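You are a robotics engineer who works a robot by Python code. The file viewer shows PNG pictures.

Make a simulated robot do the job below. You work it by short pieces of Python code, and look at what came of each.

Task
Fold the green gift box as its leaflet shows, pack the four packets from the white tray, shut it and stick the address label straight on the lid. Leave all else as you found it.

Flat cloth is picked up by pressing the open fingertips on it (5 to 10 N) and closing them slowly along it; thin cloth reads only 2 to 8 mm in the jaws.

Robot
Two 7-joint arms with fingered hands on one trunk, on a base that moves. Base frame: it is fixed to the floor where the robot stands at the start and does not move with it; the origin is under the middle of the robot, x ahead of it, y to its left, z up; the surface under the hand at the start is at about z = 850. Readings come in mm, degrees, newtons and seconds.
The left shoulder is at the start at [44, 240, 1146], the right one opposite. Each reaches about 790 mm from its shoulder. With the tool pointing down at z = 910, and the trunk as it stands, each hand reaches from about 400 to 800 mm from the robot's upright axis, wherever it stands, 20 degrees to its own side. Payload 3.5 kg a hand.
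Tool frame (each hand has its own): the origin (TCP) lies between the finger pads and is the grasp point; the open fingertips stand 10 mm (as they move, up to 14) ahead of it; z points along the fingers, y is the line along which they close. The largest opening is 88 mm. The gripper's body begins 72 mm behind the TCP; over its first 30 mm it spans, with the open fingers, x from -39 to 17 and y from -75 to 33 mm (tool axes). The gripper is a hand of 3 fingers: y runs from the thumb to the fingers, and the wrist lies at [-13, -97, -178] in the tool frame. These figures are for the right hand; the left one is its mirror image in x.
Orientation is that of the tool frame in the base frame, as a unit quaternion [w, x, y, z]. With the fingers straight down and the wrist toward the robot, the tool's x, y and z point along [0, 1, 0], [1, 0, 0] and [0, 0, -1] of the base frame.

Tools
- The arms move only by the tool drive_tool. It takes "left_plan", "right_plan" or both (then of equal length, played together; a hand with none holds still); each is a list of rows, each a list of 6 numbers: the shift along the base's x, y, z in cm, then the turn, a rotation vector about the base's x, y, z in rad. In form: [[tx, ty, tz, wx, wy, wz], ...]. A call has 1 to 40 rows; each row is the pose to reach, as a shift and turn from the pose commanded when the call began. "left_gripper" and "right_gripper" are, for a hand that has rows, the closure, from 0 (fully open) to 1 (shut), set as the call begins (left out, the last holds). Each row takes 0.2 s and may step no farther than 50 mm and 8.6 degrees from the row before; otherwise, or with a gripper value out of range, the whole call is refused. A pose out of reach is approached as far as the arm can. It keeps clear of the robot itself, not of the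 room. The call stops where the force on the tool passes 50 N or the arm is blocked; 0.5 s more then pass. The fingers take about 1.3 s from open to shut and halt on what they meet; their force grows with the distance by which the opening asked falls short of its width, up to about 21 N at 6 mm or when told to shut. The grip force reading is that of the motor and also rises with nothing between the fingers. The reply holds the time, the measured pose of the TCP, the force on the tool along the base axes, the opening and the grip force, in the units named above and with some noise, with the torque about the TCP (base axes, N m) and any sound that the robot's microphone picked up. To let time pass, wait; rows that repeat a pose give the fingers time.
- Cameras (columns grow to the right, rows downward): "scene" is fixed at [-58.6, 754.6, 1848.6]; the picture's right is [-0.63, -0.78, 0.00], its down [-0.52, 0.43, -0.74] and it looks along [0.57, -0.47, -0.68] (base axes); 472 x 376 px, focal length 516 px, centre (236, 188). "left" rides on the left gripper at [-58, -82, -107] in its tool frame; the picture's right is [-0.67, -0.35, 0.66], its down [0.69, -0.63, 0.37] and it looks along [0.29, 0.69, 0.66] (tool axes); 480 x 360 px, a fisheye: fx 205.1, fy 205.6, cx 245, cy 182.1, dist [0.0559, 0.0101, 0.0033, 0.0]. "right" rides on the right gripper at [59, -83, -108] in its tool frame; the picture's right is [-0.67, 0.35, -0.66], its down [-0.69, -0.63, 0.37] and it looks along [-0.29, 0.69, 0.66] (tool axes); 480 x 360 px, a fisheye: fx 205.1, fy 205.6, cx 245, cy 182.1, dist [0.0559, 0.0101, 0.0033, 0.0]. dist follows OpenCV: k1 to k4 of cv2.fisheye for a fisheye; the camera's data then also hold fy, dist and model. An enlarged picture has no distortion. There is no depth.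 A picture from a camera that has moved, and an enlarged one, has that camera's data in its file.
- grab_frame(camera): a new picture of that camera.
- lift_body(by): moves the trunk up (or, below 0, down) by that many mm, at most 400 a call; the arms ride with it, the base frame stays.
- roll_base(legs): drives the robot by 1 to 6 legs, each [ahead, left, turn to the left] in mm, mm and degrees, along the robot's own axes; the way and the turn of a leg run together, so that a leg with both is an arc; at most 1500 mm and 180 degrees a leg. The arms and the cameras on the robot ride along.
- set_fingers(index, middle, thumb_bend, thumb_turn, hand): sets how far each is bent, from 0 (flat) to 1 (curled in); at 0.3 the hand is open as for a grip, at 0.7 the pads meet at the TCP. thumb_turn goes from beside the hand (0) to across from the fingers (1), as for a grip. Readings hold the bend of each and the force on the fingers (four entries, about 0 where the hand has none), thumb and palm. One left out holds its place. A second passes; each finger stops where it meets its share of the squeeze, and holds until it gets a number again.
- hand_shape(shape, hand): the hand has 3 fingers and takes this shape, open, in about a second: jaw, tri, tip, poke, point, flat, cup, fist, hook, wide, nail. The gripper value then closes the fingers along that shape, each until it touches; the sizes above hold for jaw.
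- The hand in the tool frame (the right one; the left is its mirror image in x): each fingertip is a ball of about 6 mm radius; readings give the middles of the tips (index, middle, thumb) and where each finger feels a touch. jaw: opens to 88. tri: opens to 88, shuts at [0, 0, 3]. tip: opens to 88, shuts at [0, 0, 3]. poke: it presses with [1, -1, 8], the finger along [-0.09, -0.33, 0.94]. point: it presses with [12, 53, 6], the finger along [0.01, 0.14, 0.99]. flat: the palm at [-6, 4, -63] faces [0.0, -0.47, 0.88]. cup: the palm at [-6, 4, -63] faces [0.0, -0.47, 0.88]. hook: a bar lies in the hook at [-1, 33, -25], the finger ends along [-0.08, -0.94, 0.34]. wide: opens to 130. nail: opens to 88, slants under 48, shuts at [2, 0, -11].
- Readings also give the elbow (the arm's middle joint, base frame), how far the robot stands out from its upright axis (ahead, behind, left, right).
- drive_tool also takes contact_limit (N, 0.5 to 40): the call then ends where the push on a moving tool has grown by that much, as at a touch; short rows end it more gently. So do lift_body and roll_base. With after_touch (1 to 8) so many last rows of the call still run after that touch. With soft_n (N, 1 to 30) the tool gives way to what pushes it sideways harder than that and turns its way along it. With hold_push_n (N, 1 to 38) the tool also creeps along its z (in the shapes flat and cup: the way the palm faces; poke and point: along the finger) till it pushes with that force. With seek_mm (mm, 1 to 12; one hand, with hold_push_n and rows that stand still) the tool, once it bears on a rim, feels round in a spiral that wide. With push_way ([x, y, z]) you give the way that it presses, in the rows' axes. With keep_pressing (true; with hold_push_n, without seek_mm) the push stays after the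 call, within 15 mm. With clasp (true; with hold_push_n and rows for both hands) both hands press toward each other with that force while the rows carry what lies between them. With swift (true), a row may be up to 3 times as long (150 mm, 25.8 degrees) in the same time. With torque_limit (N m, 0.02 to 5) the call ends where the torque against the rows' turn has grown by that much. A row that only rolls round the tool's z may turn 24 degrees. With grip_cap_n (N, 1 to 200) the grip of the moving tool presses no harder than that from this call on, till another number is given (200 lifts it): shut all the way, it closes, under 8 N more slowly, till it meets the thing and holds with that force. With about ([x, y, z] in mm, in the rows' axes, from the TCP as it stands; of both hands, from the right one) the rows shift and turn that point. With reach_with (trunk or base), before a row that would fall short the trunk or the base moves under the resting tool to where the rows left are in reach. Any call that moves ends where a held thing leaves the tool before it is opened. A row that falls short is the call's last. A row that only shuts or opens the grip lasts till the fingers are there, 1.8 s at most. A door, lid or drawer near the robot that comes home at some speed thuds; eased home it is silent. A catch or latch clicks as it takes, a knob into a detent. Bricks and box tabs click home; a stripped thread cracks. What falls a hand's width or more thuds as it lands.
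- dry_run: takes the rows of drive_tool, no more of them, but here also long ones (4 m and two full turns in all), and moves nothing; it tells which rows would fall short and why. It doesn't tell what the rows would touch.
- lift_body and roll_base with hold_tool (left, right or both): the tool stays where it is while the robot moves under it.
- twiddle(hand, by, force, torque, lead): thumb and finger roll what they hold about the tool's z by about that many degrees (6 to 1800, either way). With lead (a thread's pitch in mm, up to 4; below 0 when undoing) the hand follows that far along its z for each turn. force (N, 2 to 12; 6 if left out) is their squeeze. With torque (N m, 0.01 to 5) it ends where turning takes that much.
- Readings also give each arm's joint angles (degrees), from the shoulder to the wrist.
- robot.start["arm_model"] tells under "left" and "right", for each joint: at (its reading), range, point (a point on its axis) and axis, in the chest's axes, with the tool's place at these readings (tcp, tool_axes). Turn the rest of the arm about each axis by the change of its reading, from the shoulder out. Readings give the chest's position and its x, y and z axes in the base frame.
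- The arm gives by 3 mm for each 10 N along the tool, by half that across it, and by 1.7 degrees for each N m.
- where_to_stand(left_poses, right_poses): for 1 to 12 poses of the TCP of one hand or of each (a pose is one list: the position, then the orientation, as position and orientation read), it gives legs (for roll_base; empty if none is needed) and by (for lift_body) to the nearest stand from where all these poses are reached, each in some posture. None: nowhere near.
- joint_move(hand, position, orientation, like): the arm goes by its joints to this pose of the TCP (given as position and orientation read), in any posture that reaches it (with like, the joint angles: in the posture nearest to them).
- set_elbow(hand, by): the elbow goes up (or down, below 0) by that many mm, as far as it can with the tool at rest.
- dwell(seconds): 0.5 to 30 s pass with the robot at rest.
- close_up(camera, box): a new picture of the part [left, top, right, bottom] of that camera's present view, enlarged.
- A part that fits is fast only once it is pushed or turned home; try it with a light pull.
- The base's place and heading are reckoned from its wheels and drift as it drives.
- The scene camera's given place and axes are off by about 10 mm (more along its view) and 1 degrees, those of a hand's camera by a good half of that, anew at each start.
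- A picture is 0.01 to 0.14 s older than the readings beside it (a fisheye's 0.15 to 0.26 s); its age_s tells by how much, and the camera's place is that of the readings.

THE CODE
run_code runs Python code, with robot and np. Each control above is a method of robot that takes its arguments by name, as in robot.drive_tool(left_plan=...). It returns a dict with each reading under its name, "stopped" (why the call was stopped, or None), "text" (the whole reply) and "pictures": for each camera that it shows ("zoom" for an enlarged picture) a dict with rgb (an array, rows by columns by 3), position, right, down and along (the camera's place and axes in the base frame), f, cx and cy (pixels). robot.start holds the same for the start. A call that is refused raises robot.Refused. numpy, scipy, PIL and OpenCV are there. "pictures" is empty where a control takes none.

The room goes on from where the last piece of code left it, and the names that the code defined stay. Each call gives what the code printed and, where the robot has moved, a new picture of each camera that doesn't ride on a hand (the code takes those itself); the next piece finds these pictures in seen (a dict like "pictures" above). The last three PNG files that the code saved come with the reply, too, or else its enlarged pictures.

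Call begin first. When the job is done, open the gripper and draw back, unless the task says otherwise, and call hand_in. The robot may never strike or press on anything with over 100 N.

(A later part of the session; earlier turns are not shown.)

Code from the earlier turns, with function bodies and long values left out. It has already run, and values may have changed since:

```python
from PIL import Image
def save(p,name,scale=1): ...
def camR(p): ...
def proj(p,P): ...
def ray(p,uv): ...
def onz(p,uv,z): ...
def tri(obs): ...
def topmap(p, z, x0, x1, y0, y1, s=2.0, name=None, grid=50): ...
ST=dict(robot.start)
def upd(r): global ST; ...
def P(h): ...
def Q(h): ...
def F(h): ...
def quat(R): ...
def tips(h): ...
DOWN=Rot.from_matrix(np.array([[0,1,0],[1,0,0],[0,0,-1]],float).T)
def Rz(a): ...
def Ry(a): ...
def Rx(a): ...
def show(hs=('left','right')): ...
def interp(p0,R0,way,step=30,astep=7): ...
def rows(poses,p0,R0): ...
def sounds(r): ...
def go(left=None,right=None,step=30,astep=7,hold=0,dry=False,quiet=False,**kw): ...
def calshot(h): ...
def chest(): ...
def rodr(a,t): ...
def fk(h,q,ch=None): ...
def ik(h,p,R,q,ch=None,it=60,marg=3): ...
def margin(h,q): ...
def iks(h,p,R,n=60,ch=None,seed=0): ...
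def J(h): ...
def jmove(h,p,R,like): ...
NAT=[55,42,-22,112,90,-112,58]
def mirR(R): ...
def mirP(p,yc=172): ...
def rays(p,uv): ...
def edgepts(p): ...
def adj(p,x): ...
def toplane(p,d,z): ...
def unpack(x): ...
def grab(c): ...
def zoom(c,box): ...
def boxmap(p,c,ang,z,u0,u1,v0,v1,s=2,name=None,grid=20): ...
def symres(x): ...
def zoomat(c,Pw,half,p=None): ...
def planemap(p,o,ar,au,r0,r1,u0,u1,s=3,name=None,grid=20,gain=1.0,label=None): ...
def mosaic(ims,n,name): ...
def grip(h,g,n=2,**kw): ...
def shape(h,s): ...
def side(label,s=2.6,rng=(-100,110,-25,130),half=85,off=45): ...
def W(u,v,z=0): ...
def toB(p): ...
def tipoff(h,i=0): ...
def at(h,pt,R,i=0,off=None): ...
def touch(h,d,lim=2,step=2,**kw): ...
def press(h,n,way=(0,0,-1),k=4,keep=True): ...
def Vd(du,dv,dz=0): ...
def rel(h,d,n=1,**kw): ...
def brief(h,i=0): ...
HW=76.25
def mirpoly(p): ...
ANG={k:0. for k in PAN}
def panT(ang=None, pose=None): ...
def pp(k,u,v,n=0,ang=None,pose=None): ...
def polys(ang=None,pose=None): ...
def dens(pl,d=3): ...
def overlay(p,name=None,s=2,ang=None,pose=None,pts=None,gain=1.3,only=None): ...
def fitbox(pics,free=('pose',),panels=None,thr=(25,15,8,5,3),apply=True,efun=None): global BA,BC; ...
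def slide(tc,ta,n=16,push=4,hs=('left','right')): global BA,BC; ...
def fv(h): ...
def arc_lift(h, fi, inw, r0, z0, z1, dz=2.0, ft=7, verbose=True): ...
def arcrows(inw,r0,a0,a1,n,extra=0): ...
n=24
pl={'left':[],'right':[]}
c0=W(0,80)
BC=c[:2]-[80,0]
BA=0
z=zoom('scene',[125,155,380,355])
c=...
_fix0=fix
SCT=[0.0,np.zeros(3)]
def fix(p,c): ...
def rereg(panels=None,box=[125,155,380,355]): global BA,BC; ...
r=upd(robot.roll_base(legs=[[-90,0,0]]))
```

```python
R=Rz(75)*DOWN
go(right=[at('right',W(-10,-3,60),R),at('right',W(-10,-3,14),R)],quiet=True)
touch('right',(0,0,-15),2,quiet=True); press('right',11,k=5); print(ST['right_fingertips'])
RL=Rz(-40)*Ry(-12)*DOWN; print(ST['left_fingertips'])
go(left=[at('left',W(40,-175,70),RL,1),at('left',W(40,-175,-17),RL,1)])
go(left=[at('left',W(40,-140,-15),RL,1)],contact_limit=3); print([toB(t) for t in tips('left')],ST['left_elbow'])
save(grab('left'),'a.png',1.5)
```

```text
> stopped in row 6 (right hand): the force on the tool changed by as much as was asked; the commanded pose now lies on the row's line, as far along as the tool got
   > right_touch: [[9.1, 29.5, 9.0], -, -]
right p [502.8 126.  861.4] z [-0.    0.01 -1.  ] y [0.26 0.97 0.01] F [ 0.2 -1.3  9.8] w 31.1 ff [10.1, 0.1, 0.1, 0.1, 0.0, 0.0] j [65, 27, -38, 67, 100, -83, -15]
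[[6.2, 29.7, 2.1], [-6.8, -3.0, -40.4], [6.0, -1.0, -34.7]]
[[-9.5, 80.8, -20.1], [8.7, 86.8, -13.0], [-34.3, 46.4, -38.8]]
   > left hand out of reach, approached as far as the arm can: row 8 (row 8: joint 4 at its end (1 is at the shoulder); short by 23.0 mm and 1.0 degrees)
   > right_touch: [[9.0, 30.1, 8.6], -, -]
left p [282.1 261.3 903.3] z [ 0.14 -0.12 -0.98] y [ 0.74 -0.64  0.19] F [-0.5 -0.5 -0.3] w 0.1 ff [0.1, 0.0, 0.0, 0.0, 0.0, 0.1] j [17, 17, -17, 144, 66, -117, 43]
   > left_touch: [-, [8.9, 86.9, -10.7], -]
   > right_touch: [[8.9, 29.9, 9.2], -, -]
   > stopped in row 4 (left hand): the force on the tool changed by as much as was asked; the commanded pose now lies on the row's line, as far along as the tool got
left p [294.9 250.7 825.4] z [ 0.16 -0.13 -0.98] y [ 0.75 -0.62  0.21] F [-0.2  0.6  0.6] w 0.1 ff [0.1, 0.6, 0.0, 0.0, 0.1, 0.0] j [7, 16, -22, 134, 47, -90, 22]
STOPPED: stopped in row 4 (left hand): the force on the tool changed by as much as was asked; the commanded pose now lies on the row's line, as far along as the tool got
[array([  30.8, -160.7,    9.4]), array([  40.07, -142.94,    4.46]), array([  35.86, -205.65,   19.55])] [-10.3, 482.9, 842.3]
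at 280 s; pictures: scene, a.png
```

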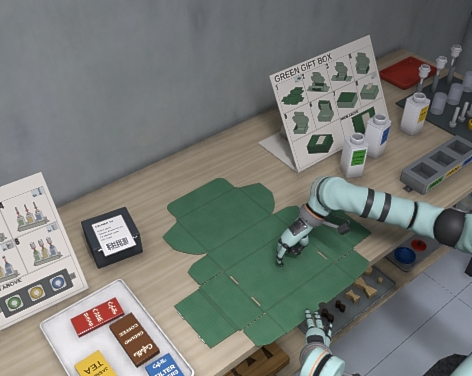

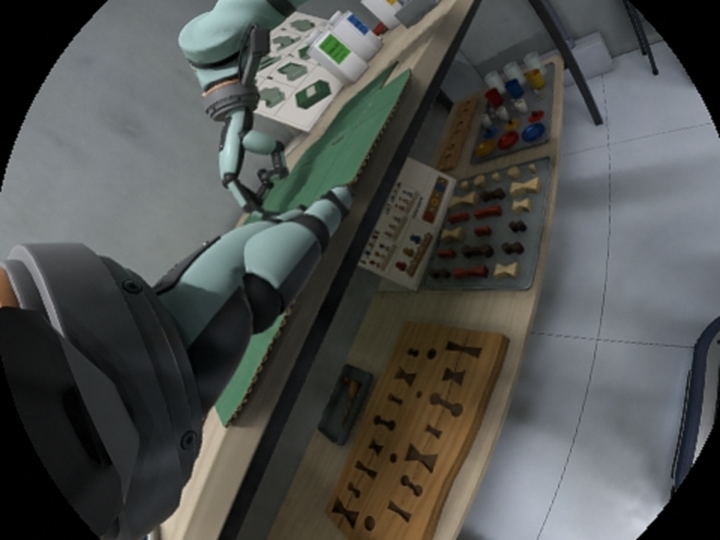

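```python
class Short(Exception): pass
def sounds(r):
    for l in r['text'].split('\n'):
        if '_touch:' in l or l.startswith('stopped in row') and 'as much as was asked' in l: continue
        if any(w in l.lower() for w in('sound','heard','click','thud','short','stop','touch')): print('   >',l[:260])
def show(hs=('left','right')):
    if isinstance(hs,str): hs=[hs]
    for h in hs:
        print(h,'p',P(h),'tip',toB(tips(h)[0]).round(1),'F',fv(h).round(1),'w',ST[h+'_grip_width'],'ff',ST[h+'_finger forces'],'j',np.round(ST[h+'_joint angles']).astype(int).tolist(),'elb',np.round(ST[h+'_elbow']).astype(int).tolist())
    if ST.get('stopped'): print('STOPPED:',ST['stopped'][:70])
_go0=go
def go(left=None,right=None,ok=False,**kw):
    r=_go0(left=left,right=right,**kw)
    if kw.get('dry') or ok: return r
    if 'out of reach' in r['text'] or (r['stopped'] and 'contact_limit' not in kw): raise Short(r['stopped'] or 'out of reach')
    return r
off=np.array([8.7,86.8,-13.0])
go(left=[(P('left')+[0,0,4],RL),at('left',W(40,-166,8),RL,off=off),at('left',W(40,-166,-16),RL,off=off)],step=15)
go(left=[at('left',W(40,-139,-15),RL,off=off)],contact_limit=3); print([toB(t) for t in tips('left')])
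save(grab('left'),'a.png',1.5)
```

```text
left p [275.3 249.9 804.7] tip [  29.3 -180.8  -11.5] F [-0.4 -0.4 -0.1] w 0.1 ff [0.0, 0.0, 0.0, 0.0, 0.1, 0.0] j [2, 17, -24, 134, 43, -85, 20] elb [-39, 485, 840]
left p [291.9 248.7 807.4] tip [  28.  -164.4   -8.8] F [-0.7 -0.7 -0.1] w 0.1 ff [0.0, 0.9, 0.1, 0.0, 0.0, 0.0] j [5, 17, -23, 132, 45, -85, 20] elb [-19, 486, 841]
STOPPED: stopped in row 1 (left hand): the force on the tool changed by as much
[array([  27.99, -164.43,   -8.76]), array([  37.58, -145.5 ,  -12.36]), array([  33.61, -209.31,    1.4 ])]
at 283 s; pictures: scene, a.png
```

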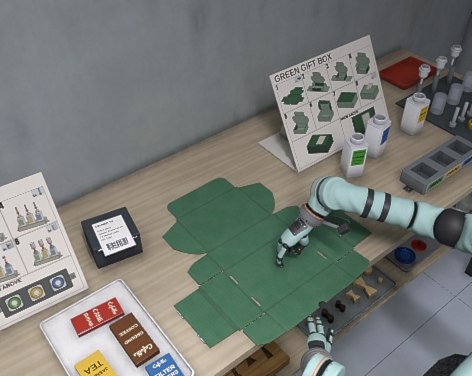

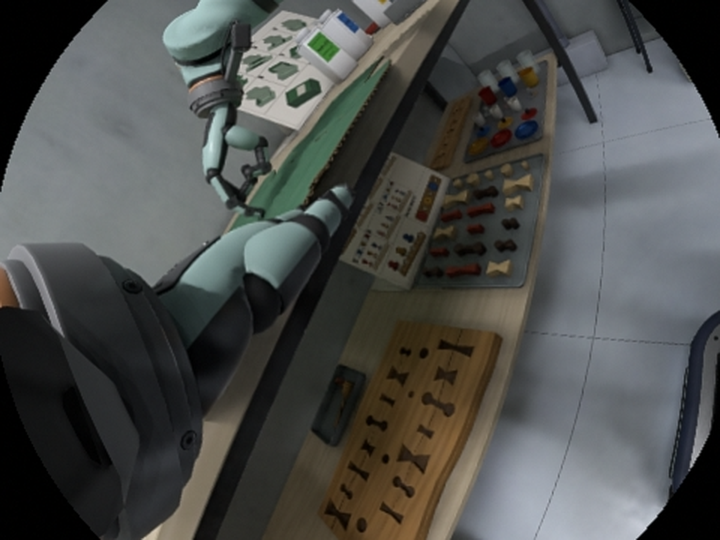

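```python
print(ST['left_touch'],ST['left_fingertips'],toB(P('left')+Q('left').apply(ST['left_touch'][1])),tips('left')[1])
mosaic([Image.fromarray(zoomat('left',tips('left')[1],50)['rgb']).resize((720,720)),Image.fromarray(zoomat('scene',tips('left')[1],30)['rgb']).resize((904,720))],2,'a.png')
```

```text
[None, [11.5, 83.7, -29.9], None] [[-9.8, 81.5, -21.0], [9.7, 88.9, -15.7], [-34.3, 46.4, -38.8]] [  44.05 -150.5     0.49] [361.93 201.64 840.93]
at 283 s; pictures: a.png
```

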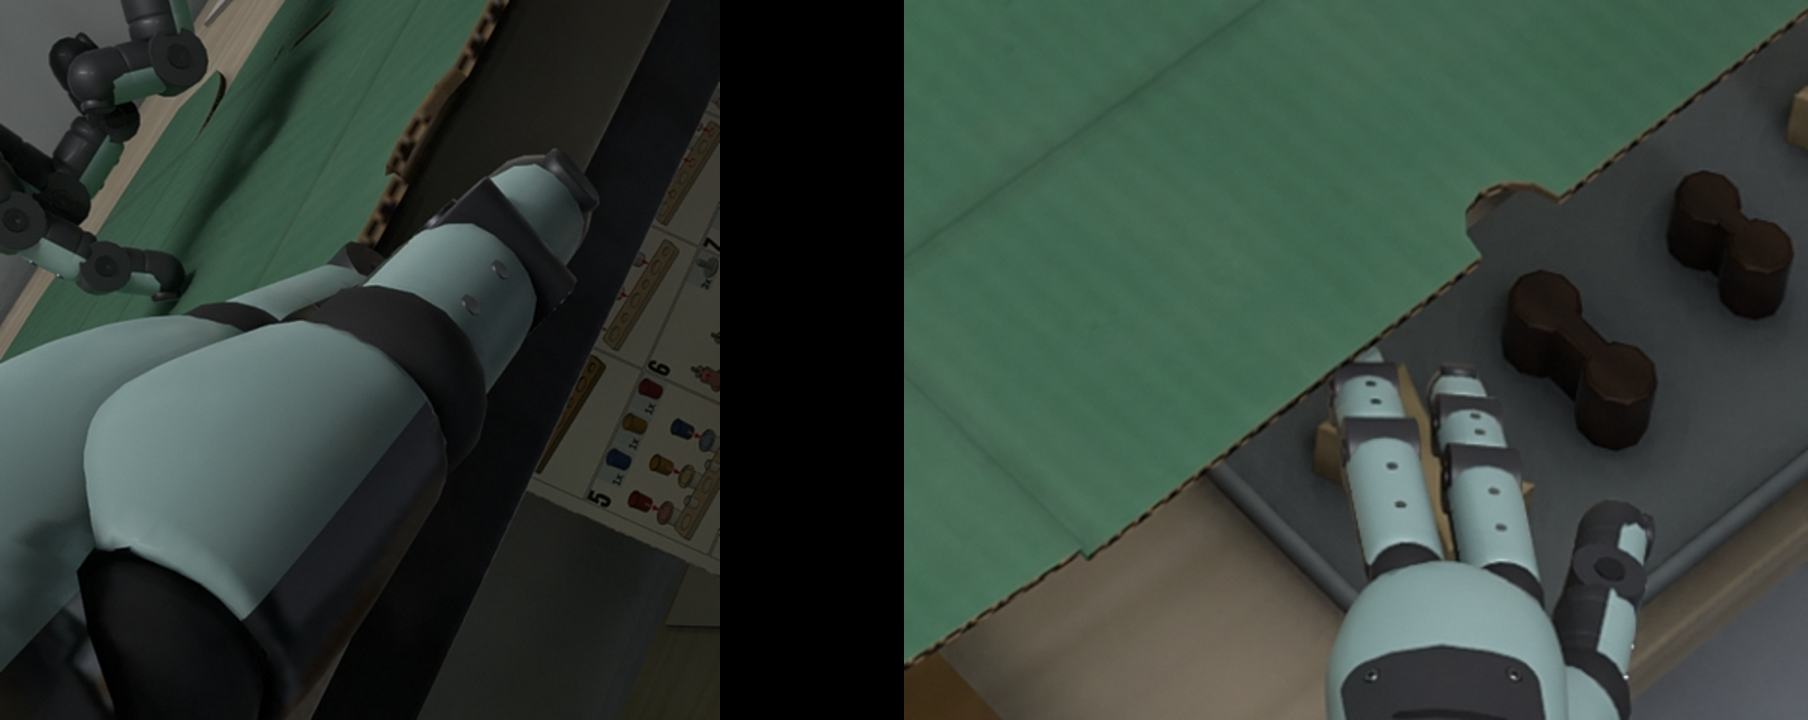

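```python
off=np.array([9.3,88.5,-15.5])
def wallpt(th,r,d):  # (inward from hinge, z) of a tip centre d outside the wall
    t=np.radians(th); return -r*np.cos(t)-d*np.sin(t), r*np.sin(t)-d*np.cos(t)-0.9
go(left=[at('left',W(40,-146,-21),RL,off=off)],step=8,quiet=True)
go(left=[at('left',W(40,-137,-21),RL,off=off)],step=4,contact_limit=3); print(ST['left_touch'])
for v,z in((-136,-8),(-134,4),(-126,14)):
    go(left=[at('left',W(40,v,z),RL,off=off)],step=6)
for th in(45,60,75,90,100):
    a,z=wallpt(th,54,8); go(left=[at('left',W(40,-HW+a,z),RL,off=off)],step=7); 
show('right')
z=zoom('scene',[150,180,380,363]); ANG['F']=100; overlay(z,'a.png',2)
```

```text
left p [299.6 251.3 797.1] tip [  31.3 -156.1  -18.9] F [0.2 1.3 0.5] w 0.1 ff [0.1, 0.1, 0.0, 0.1, 0.1, 0.0] j [6, 17, -23, 129, 45, -83, 19] elb [-18, 489, 843]
[None, [11.5, 83.7, -29.9], None]
left p [301.1 248.7 811.5] tip [  28.6 -155.    -4.2] F [ 0.5 -2.2 -3.4] w 0.1 ff [0.0, 2.6, 0.0, 0.0, 0.0, 0.0] j [7, 17, -23, 130, 46, -86, 21] elb [-10, 484, 841]
left p [303.5 250.1 825.3] tip [  30.  -152.4    9.3] F [-0.3 -1.5 -3. ] w 0.1 ff [0.0, 3.1, 0.0, 0.0, 0.1, 0.1] j [9, 17, -22, 132, 48, -89, 23] elb [3, 483, 843]
left p [312.1 250.1 831.2] tip [  30.  -143.9   15.3] F [ 0.7 -2.9 -3.6] w 0.1 ff [0.1, 4.6, 0.0, 0.0, 0.0, 0.0] j [11, 17, -21, 131, 50, -91, 24] elb [13, 484, 844]
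left p [319.7 251.7 852.2] tip [  31.8 -136.    36.1] F [ 0.1 -2.9 -3.3] w 0.1 ff [0.1, 3.8, 0.1, 0.0, 0.0, 0.0] j [14, 17, -20, 132, 53, -97, 28] elb [33, 486, 845]
left p [327.  250.  860.7] tip [  30.1 -129.    44.9] F [-0.3 -1.7 -3.8] w 0.1 ff [0.1, 4.0, 0.0, 0.1, 0.1, 0.0] j [16, 16, -19, 132, 55, -98, 29] elb [40, 478, 850]
left p [339.2 250.1 869.5] tip [  30.3 -116.9   53.9] F [-0.1 -2.4 -3.3] w 0.1 ff [0.0, 3.2, 0.0, 0.0, 0.1, 0.0] j [19, 16, -18, 130, 57, -99, 29] elb [57, 477, 855]
left p [351.3 249.3 873.1] tip [  29.4 -105.1   57.7] F [ 0.5 -2.  -1.3] w 0.1 ff [0.0, 2.8, 0.0, 0.0, 0.1, 0.0] j [21, 16, -17, 128, 57, -99, 29] elb [65, 478, 857]
left p [363.7 249.7 874. ] tip [ 30.2 -92.4  58.7] F [ 0.5 -2.9 -0.2] w 0.1 ff [0.0, 3.3, 0.1, 0.0, 0.0, 0.0] j [23, 16, -16, 126, 58, -98, 28] elb [81, 476, 858]
right p [503.2 125.9 861.7] tip [-4.9 -4.5  7.6] F [-2.  3.  9.] w 32.4 ff [8.8, 0.0, 0.0, 0.1, 0.1, 0.0] j [65, 27, -38, 67, 100, -83, -16] elb [249, -131, 1010]
at 295 s; pictures: scene, a.png
```

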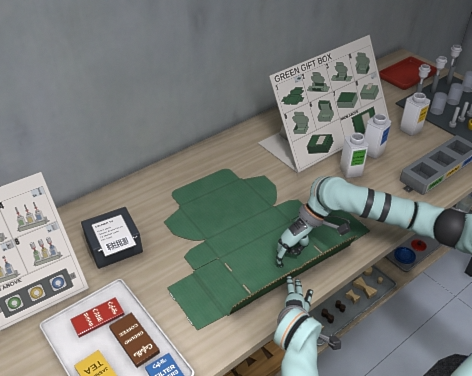

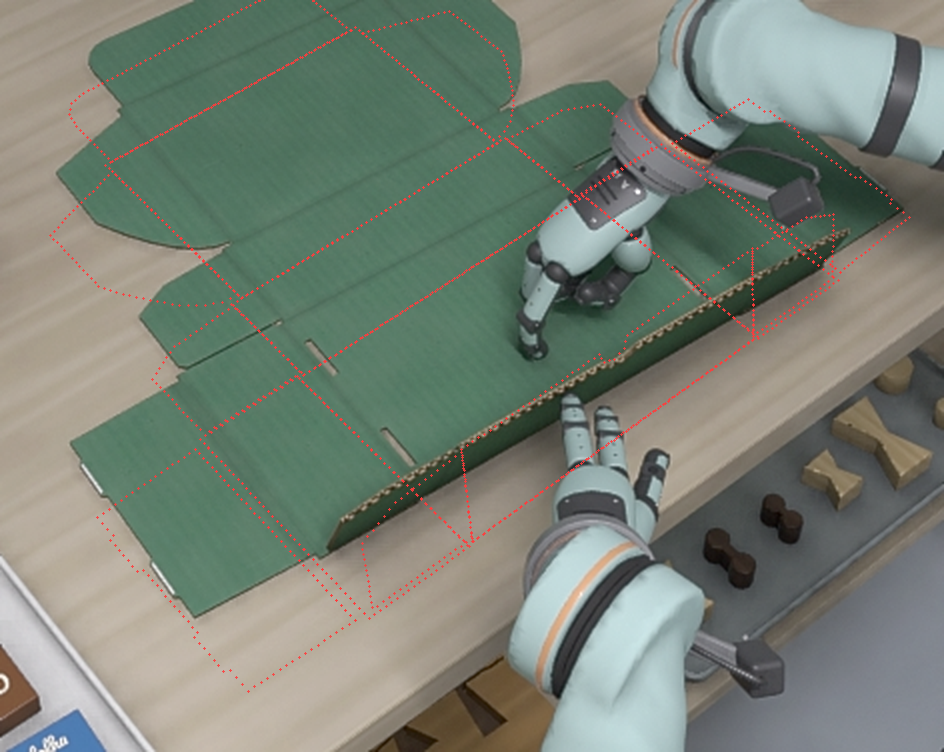

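```python
FLAT=['L','T','wl','wr','Sl','Sr','Il','Ir','eBl','eBr']
z=zoom('scene',[135,150,380,345]); BC=BC+[35,0]; BA=-6
fitbox([z],panels=FLAT,thr=(25,20,15,8,5,3))
ANG['F']=60
mosaic([overlay(z,s=2),overlay(grab('right'),s=2)],2,'a.png'); print([toB(t) for t in tips('left')],toB(tips('right')[0]))
```

```text
fit [537.7  153.1   -5.38] med 0.21 983 []
[array([  29.15, -126.04,   58.72]), array([  38.93, -108.72,   56.41]), array([  30.67, -171.31,   68.61])] [  1.77 -35.39   7.63]
at 295 s; pictures: a.png
```

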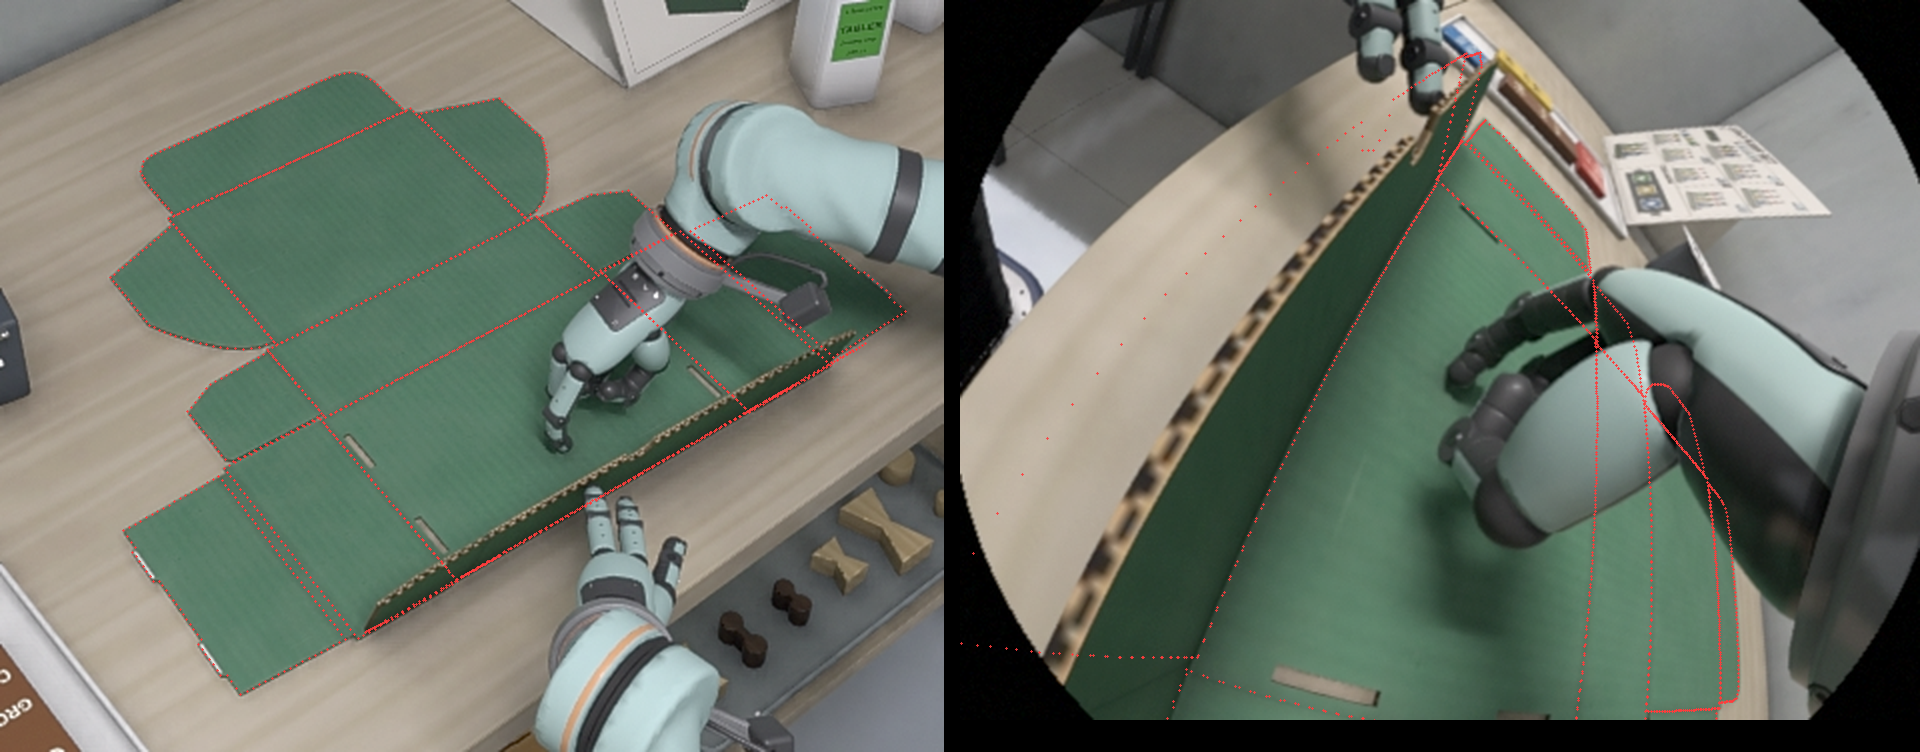

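```python
def wallang(k,pics,rng,uv,**kw): pass
def edge2(p):
    # outline of the card (green face or brown cut edge) against anything pale
    return edgepts(p)
go(left=[(P('left')+Vd(0,-45,-5),None)],step=10)
go(right=[(P('right')+[0,0,25],None)],quiet=True)
z=zoom('scene',[135,150,380,345]); fitbox([z],panels=FLAT,thr=(8,5,3))
p=grab('right'); ANG['F']=45
fitbox([z,p],free=('F',),panels=['F','eFl','eFr'],thr=(20,12,8,5))
mosaic([overlay(z,s=2),overlay(p,s=2)],2,'a.png')
```

```text
left p [323.4 252.1 867.1] tip [  28.  -165.8   51.3] F [ 0.5  0.5 -0.6] w 0.1 ff [0.0, 0.0, 0.0, 0.1, 0.0, 0.1] j [17, 17, -18, 133, 56, -100, 31] elb [44, 482, 848]
fit [542.28 151.5   -5.99] med 0.21 982 []
fit [542.28 151.5   -5.99  41.49] med 0.12 471 ['F']
at 299 s; pictures: scene, a.png
```

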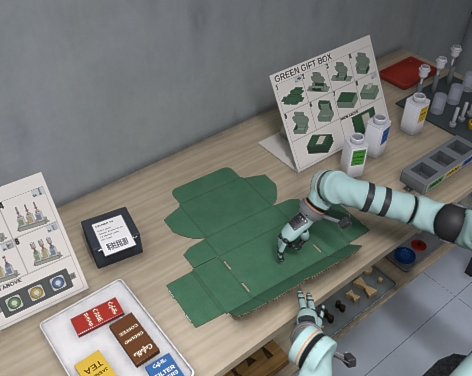

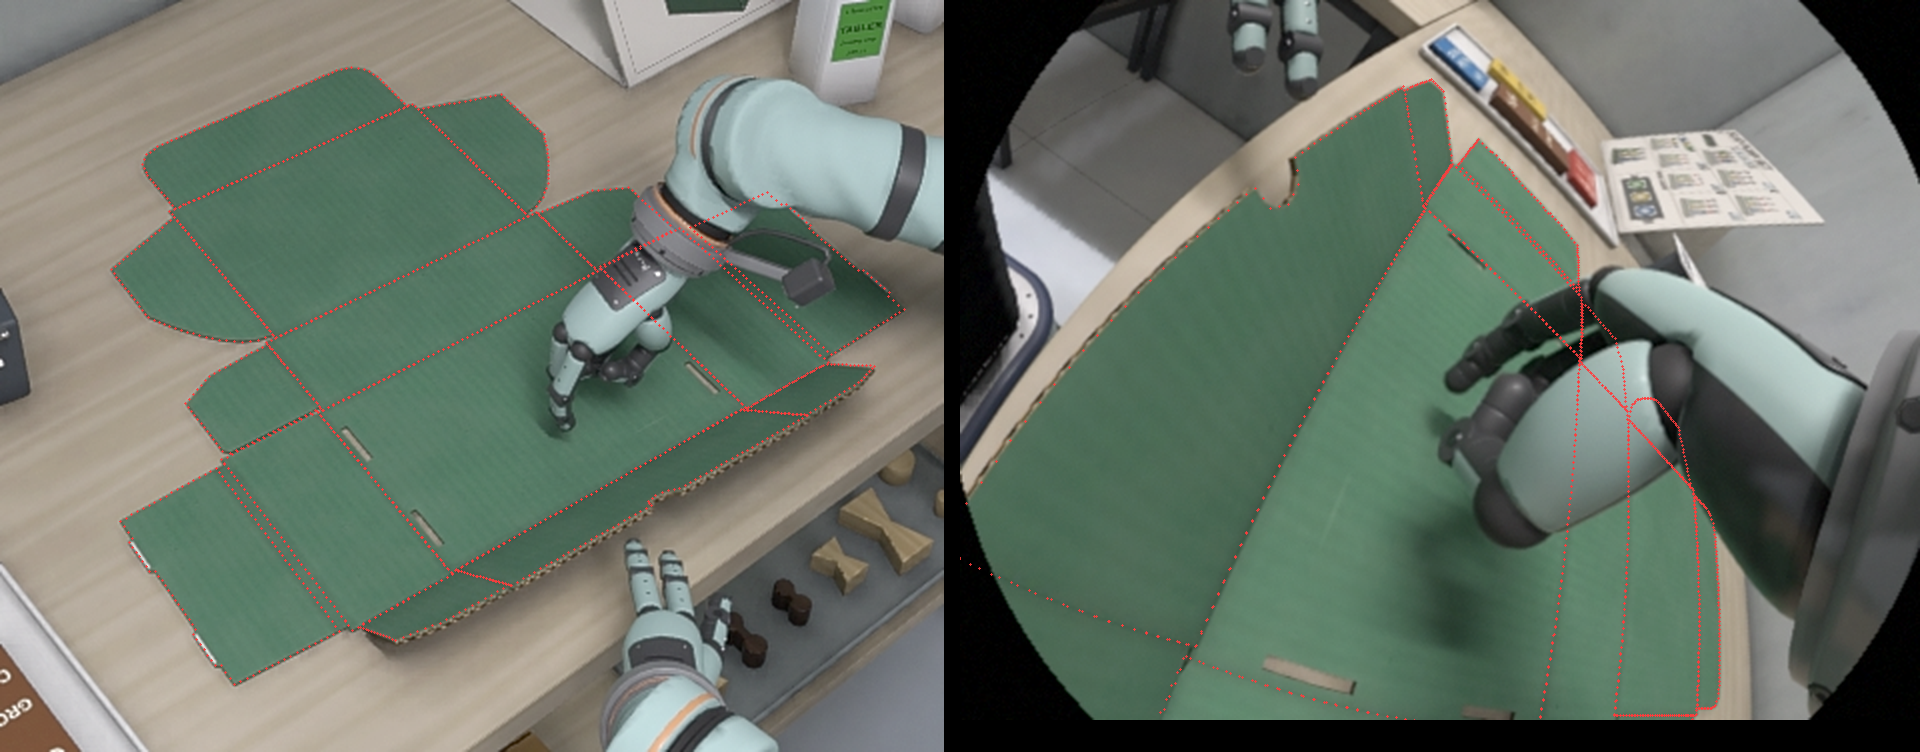

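```python
def holdshape(h):
    shape(h,'poke'); upd(robot.set_fingers(index=0.43,hand=h))
upd(robot.set_fingers(index=0.43,hand='right')); print(ST['right_fingertips'])
R=Rz(82)*DOWN
go(right=[at('right',W(32,10,35),R),at('right',W(32,10,14),R)],quiet=True)
touch('right',(0,0,-15),2,quiet=True); press('right',20,k=7); print(ST['right_fingertips'])
RL=Rz(-35)*Ry(-8)*DOWN
a,z=wallpt(40,56,20); go(left=[at('left',W(35,-HW+a-20,z+15),RL,off=off),at('left',W(35,-HW+a,z),RL,off=off)],step=10)
def foldF(ths,r=58):
    w=[]
    for th in ths:
        a,z=wallpt(th,r,8); w.append(at('left',W(35,-HW+a,z),RL,off=off))
    go(left=w,step=8)
foldF(range(45,96,10))
z=zoom('scene',[135,150,380,345]); fitbox([z],panels=FLAT,thr=(15,8,5,3)); show('right')
foldF(range(100,123,7))
z=zoom('scene',[135,150,380,345]); fitbox([z],panels=FLAT,thr=(15,8,5,3)); show('right'); p=grab('right'); ANG['F']=120
mosaic([overlay(z,s=2),overlay(p,s=2)],2,'a.png')
```

```text
[[5.4, 36.3, 4.8], [-6.8, -3.0, -40.4], [6.0, -1.0, -34.7]]
right p [558.  147.9 860. ] tip [34.8 12.3  5.4] F [-4.7 -1.6 17.7] w 36.7 ff [18.0, 0.1, 0.1, 0.1, 0.0, 0.0] j [85, 10, -32, 15, 107, -84, -50] elb [279, -18, 1085]
[[5.0, 36.5, 2.4], [-6.8, -3.0, -40.4], [6.0, -1.0, -34.7]]
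left p [337.1 243.2 847.5] tip [  23.7 -150.3   26.6] F [-0.9  0.3 -0.1] w 0.1 ff [0.0, 0.0, 0.0, 0.0, 0.1, 0.1] j [19, 14, -21, 127, 50, -102, 35] elb [53, 464, 850]
left p [392.7 235.2 880.1] tip [ 20.8 -94.3  58.3] F [ 0.1 -3.7 -1. ] w 0.1 ff [0.0, 5.0, 0.0, 0.0, 0.0, 0.1] j [31, 12, -17, 119, 57, -107, 37] elb [118, 452, 873]
fit [542.52 151.43  -5.96] med 0.2 923 []
right p [557.8 147.9 859.8] tip [34.4 10.6  4. ] F [-2.1  1.3 17.3] w 36.9 ff [18.5, 0.1, 0.0, 0.1, 0.0, 0.0] j [84, 10, -31, 15, 106, -84, -50] elb [281, -13, 1081]
left p [417.2 233.4 882.2] tip [ 22.1 -70.1  61.4] F [-0.6 -3.7  2. ] w 0.1 ff [0.0, 4.1, 0.0, 0.0, 0.0, 0.0] j [34, 13, -16, 114, 56, -103, 34] elb [133, 450, 877]
fit [542.53 151.46  -5.97] med 0.21 944 []
right p [557.9 149.3 860.2] tip [36.1 11.5  6.7] F [-3.8  3.4 18.4] w 36.4 ff [18.5, 0.0, 0.0, 0.0, 0.1, 0.0] j [84, 10, -31, 15, 105, -84, -50] elb [281, -13, 1081]
at 311 s; pictures: scene, a.png
```

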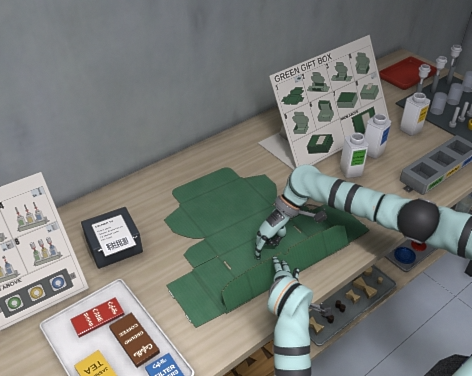

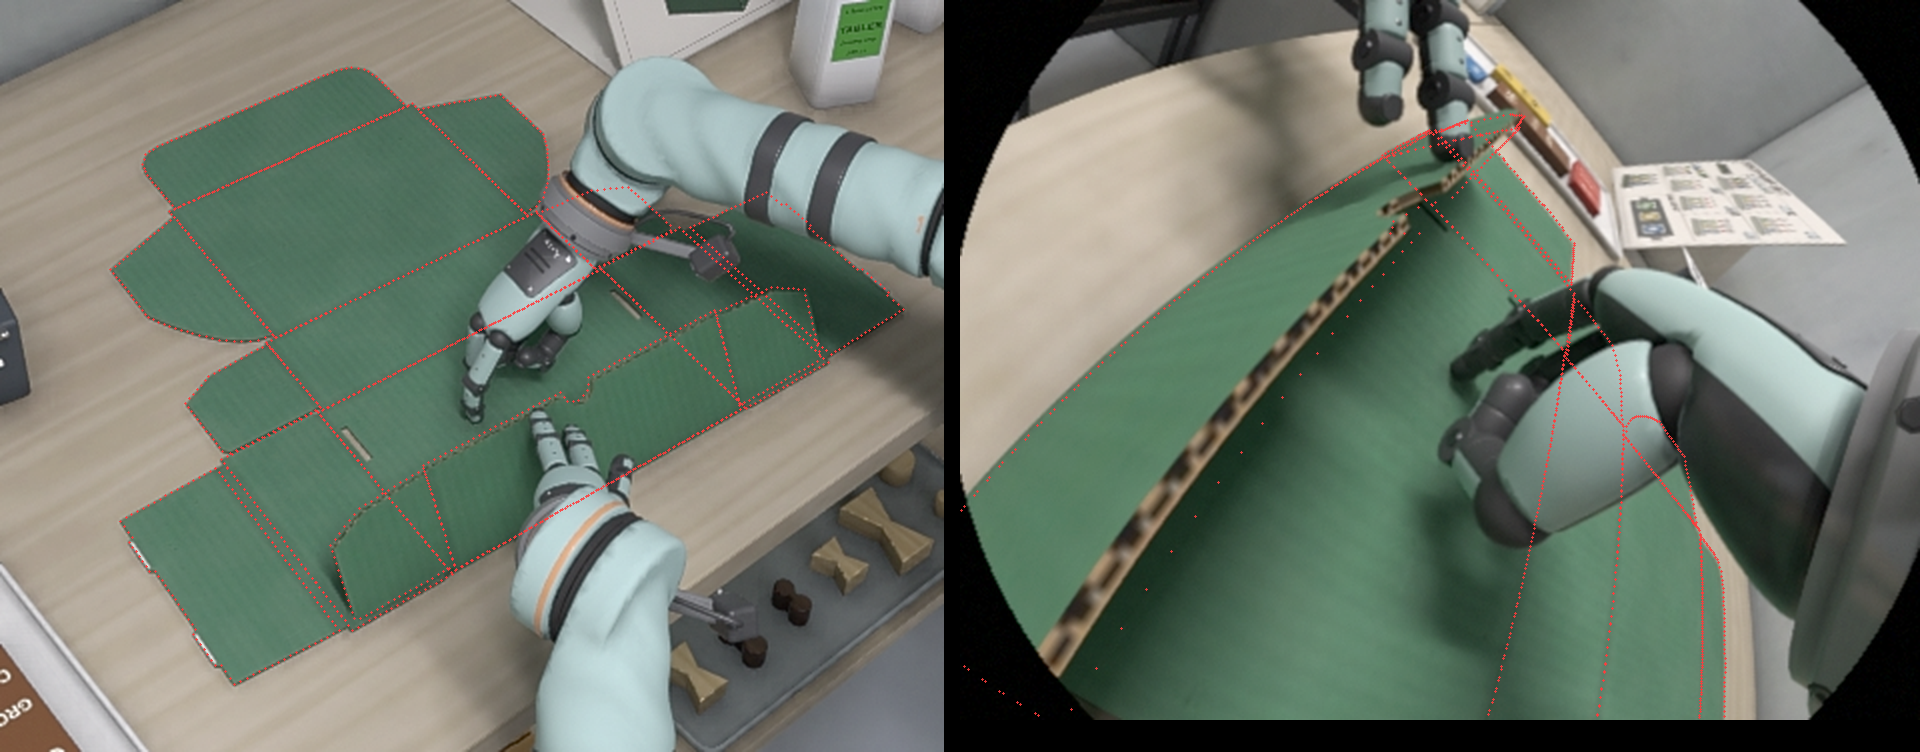

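```python
foldF([110,100,90,80]); go(left=[(P('left')+Vd(0,-25,0),None)],quiet=True)
ANG['F']=88
z=zoom('scene',[135,150,380,345]); p=grab('right')
fitbox([z,p],free=('F',),panels=['F','eFl','eFr'],thr=(20,12,8,5))
upd(robot.dwell(seconds=5))
z=zoom('scene',[135,150,380,345]); p=grab('right')
fitbox([z,p],free=('F',),panels=['F','eFl','eFr'],thr=(12,8,5))
mosaic([overlay(z,s=2),overlay(p,s=2)],2,'a.png')
```

```text
left p [377.5 237.2 885.3] tip [  22.4 -110.8   66.9] F [ 1.6 -1.5 10.5] w 0.1 ff [0.0, 10.4, 0.1, 0.1, 0.0, 0.1] j [28, 12, -18, 123, 55, -106, 37] elb [102, 452, 867]
fit [542.53 151.46  -5.97  78.81] med 1.03 38 ['F']
fit [542.53 151.46  -5.97  70.23] med 0.6 40 ['F']
at 319 s; pictures: scene, a.png
```

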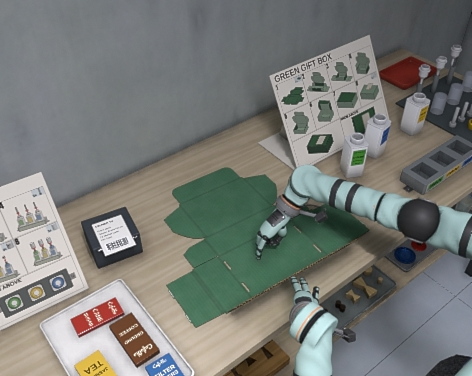

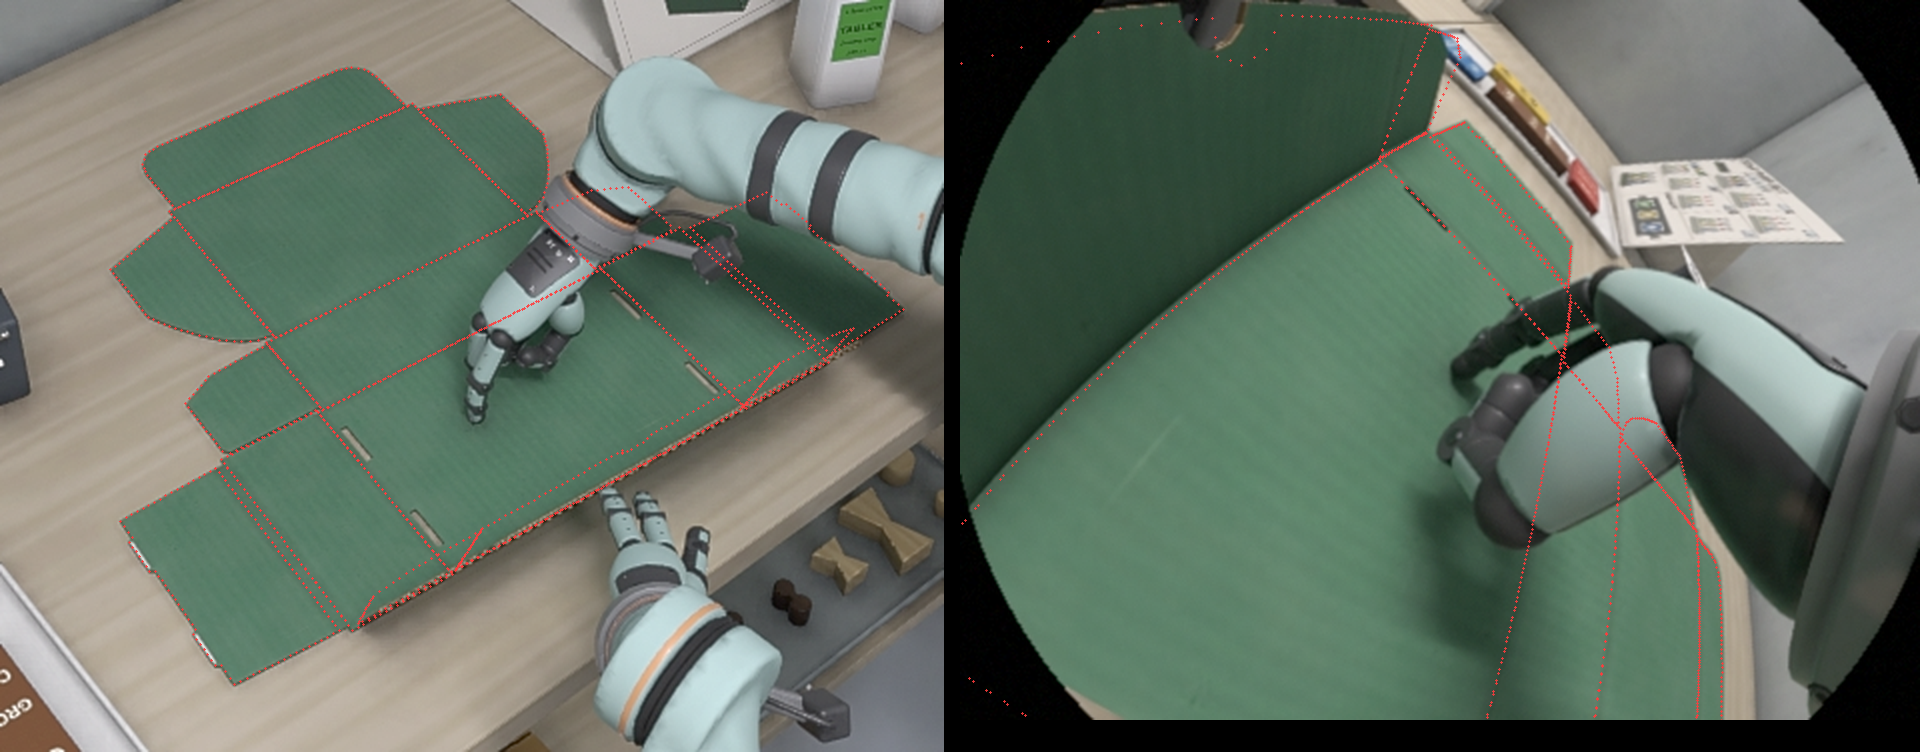

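```python
show(); print([toB(t) for t in tips('left')],ST['left_touch'],ST['left_fingertips'],ST['left_bend'])
mosaic([Image.fromarray(zoomat('left',tips('left')[1],50)['rgb']).resize((720,720)),Image.fromarray(zoomat('scene',tips('left')[1],30)['rgb']).resize((904,720))],2,'a.png')
ANG['F']=58; overlay(grab('left'),'b.png')
```

```text
left p [351.3 238.5 883.6] tip [  20.5 -137.1   64.8] F [ 0.7 -4.5  9. ] w 0.1 ff [0.0, 10.3, 0.0, 0.0, 0.1, 0.0] j [24, 13, -19, 128, 55, -108, 38] elb [84, 457, 859]
right p [557.4 149.3 861.3] tip [35.2 12.3  3.1] F [-0.9  3.4 22.2] w 37.4 ff [21.2, 0.0, 0.0, 0.0, 0.1, 0.0] j [85, 9, -34, 13, 109, -83, -51] elb [277, -11, 1090]
[array([  20.52, -137.12,   64.8 ]), array([  32.46, -120.39,   61.16]), array([  17.53, -181.92,   76.34])] [None, [13.0, 95.0, -16.1], None] [[-9.8, 81.5, -21.0], [8.8, 89.5, -15.9], [-34.3, 46.4, -38.8]] [0.0, 0.0, 0.7, 0.0]
at 319 s; pictures: a.png, b.png
```

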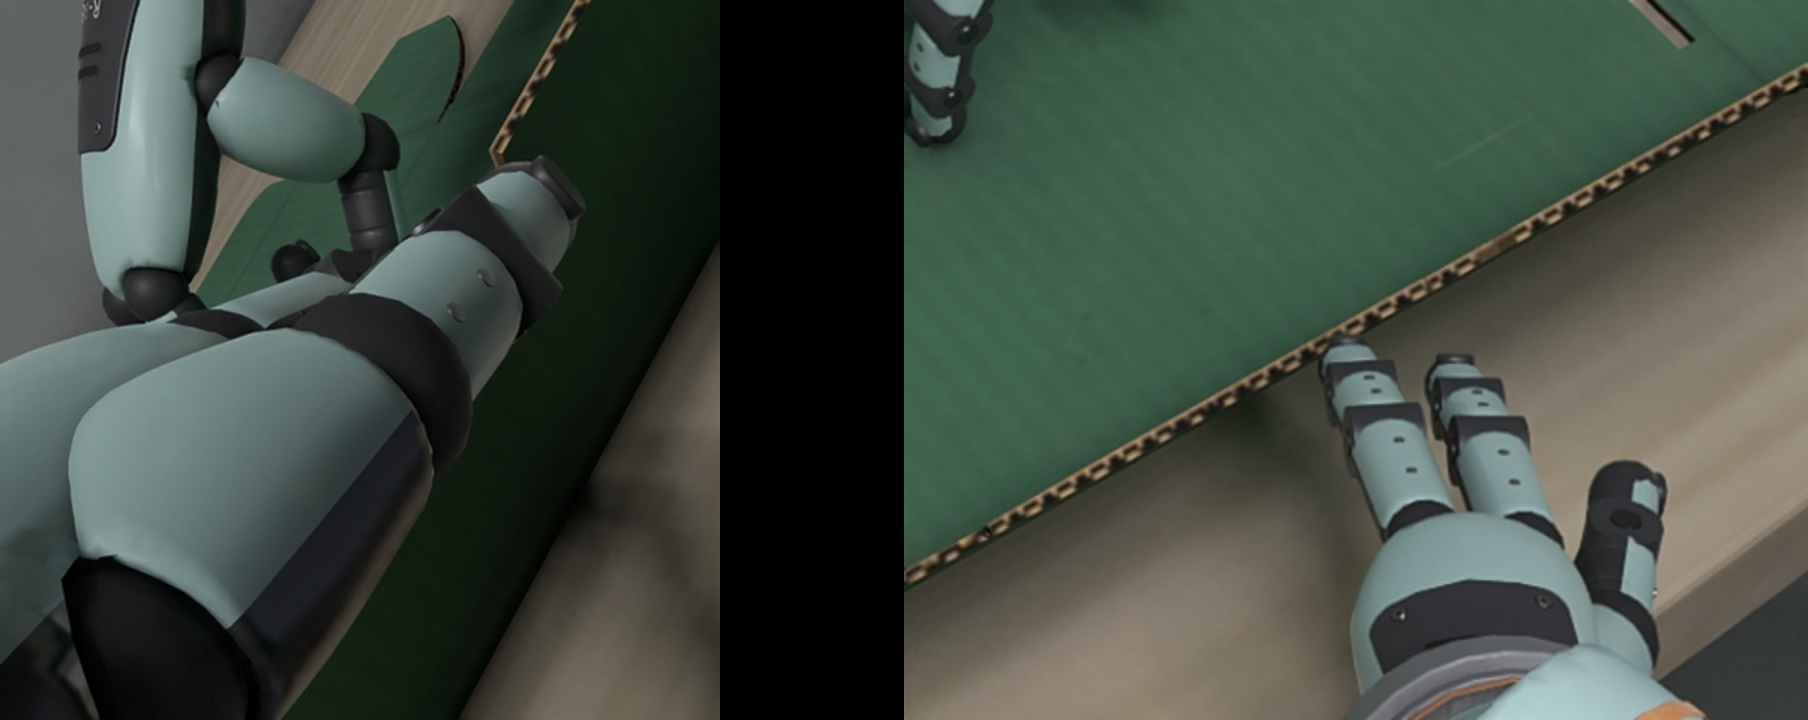

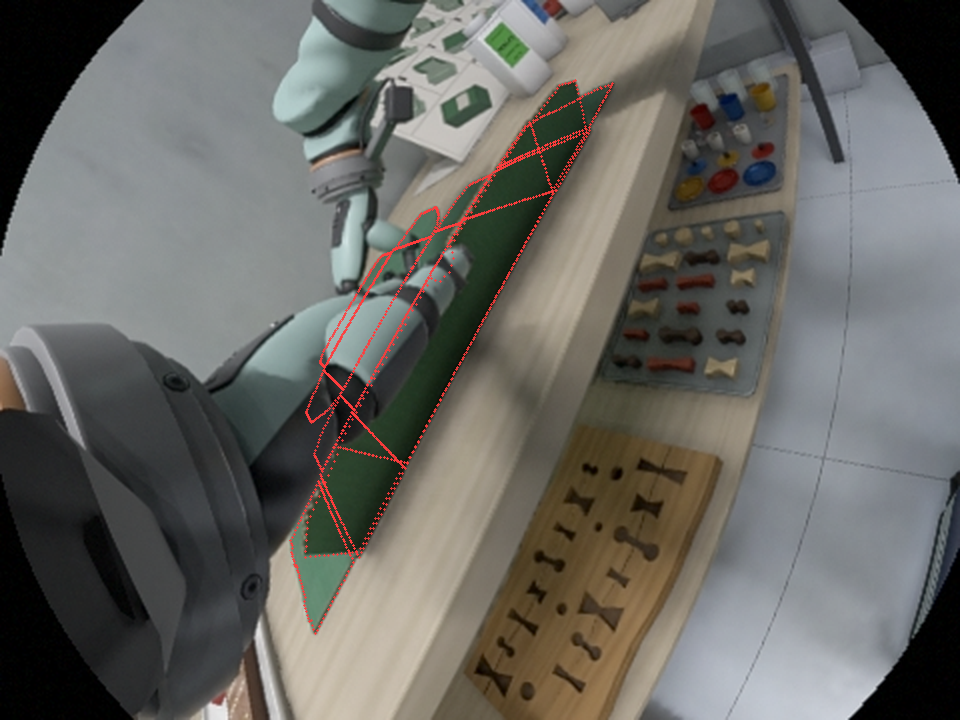

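```python
for k in range(3):
    rel('left',Vd(0,-2.2,3.6),2); print(fv('left'),ST['left_finger forces'],toB(tips('left')[1]))
go(left=[(P('left')+Vd(0,-20,10),None)])
ANG['F']=75
z=zoom('scene',[135,150,380,345]); p=grab('left')
fitbox([z,p,grab('right')],free=('F',),panels=['F','eFl','eFr'],thr=(20,12,8,5))
mosaic([overlay(z,s=2),overlay(p,s=2)],2,'a.png')
```

```text
[-2.09 -3.6   5.6 ] [0.0, 7.6, 0.1, 0.0, 0.0, 0.0] [  34.74 -123.15   60.09]
[-0.01 -0.1  -0.4 ] [0.1, 0.0, 0.2, 0.0, 0.0, 0.0] [  40.   -123.6    57.22]
[-0.49  0.15  0.3 ] [0.1, 0.0, 0.0, 0.1, 0.0, 0.0] [  35.17 -126.6    64.99]
left p [327.4 242.1 898.5] tip [  21.9 -159.9   77.5] F [-0.5  0.1  0.7] w 0.1 ff [0.0, 0.0, 0.1, 0.0, 0.1, 0.0] j [24, 12, -19, 134, 60, -119, 46] elb [83, 449, 855]
fit [542.53 151.46  -5.97  78.02] med 1.2 76 ['F']
at 323 s; pictures: scene, a.png
```

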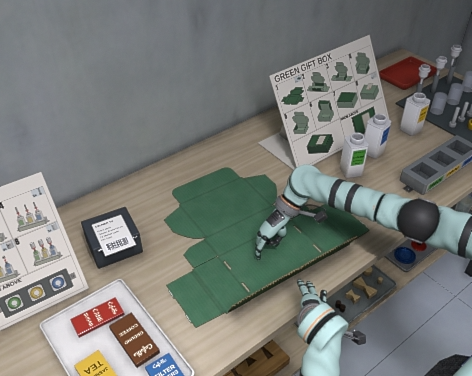

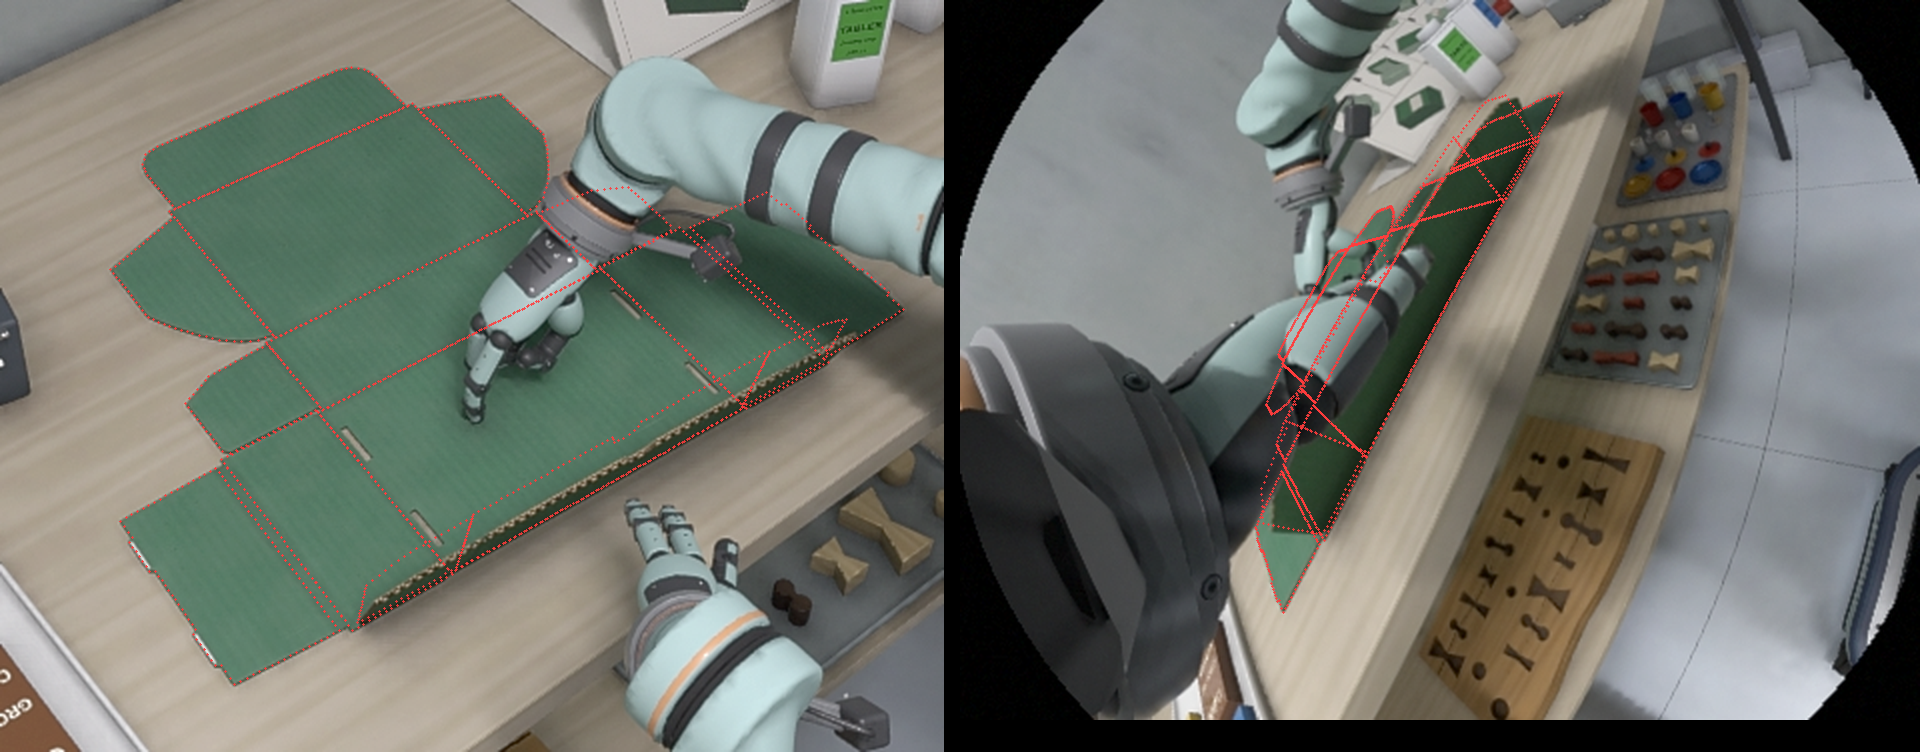

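```python
from matplotlib.path import Path as _MP
```

```text
Traceback (most recent call last):
  File "code53", line 2, in <module>
    from matplotlib.path import Path as _MP
ModuleNotFoundError: No module named 'matplotlib'
at 323 s; pictures: none, as the robot has not moved
```

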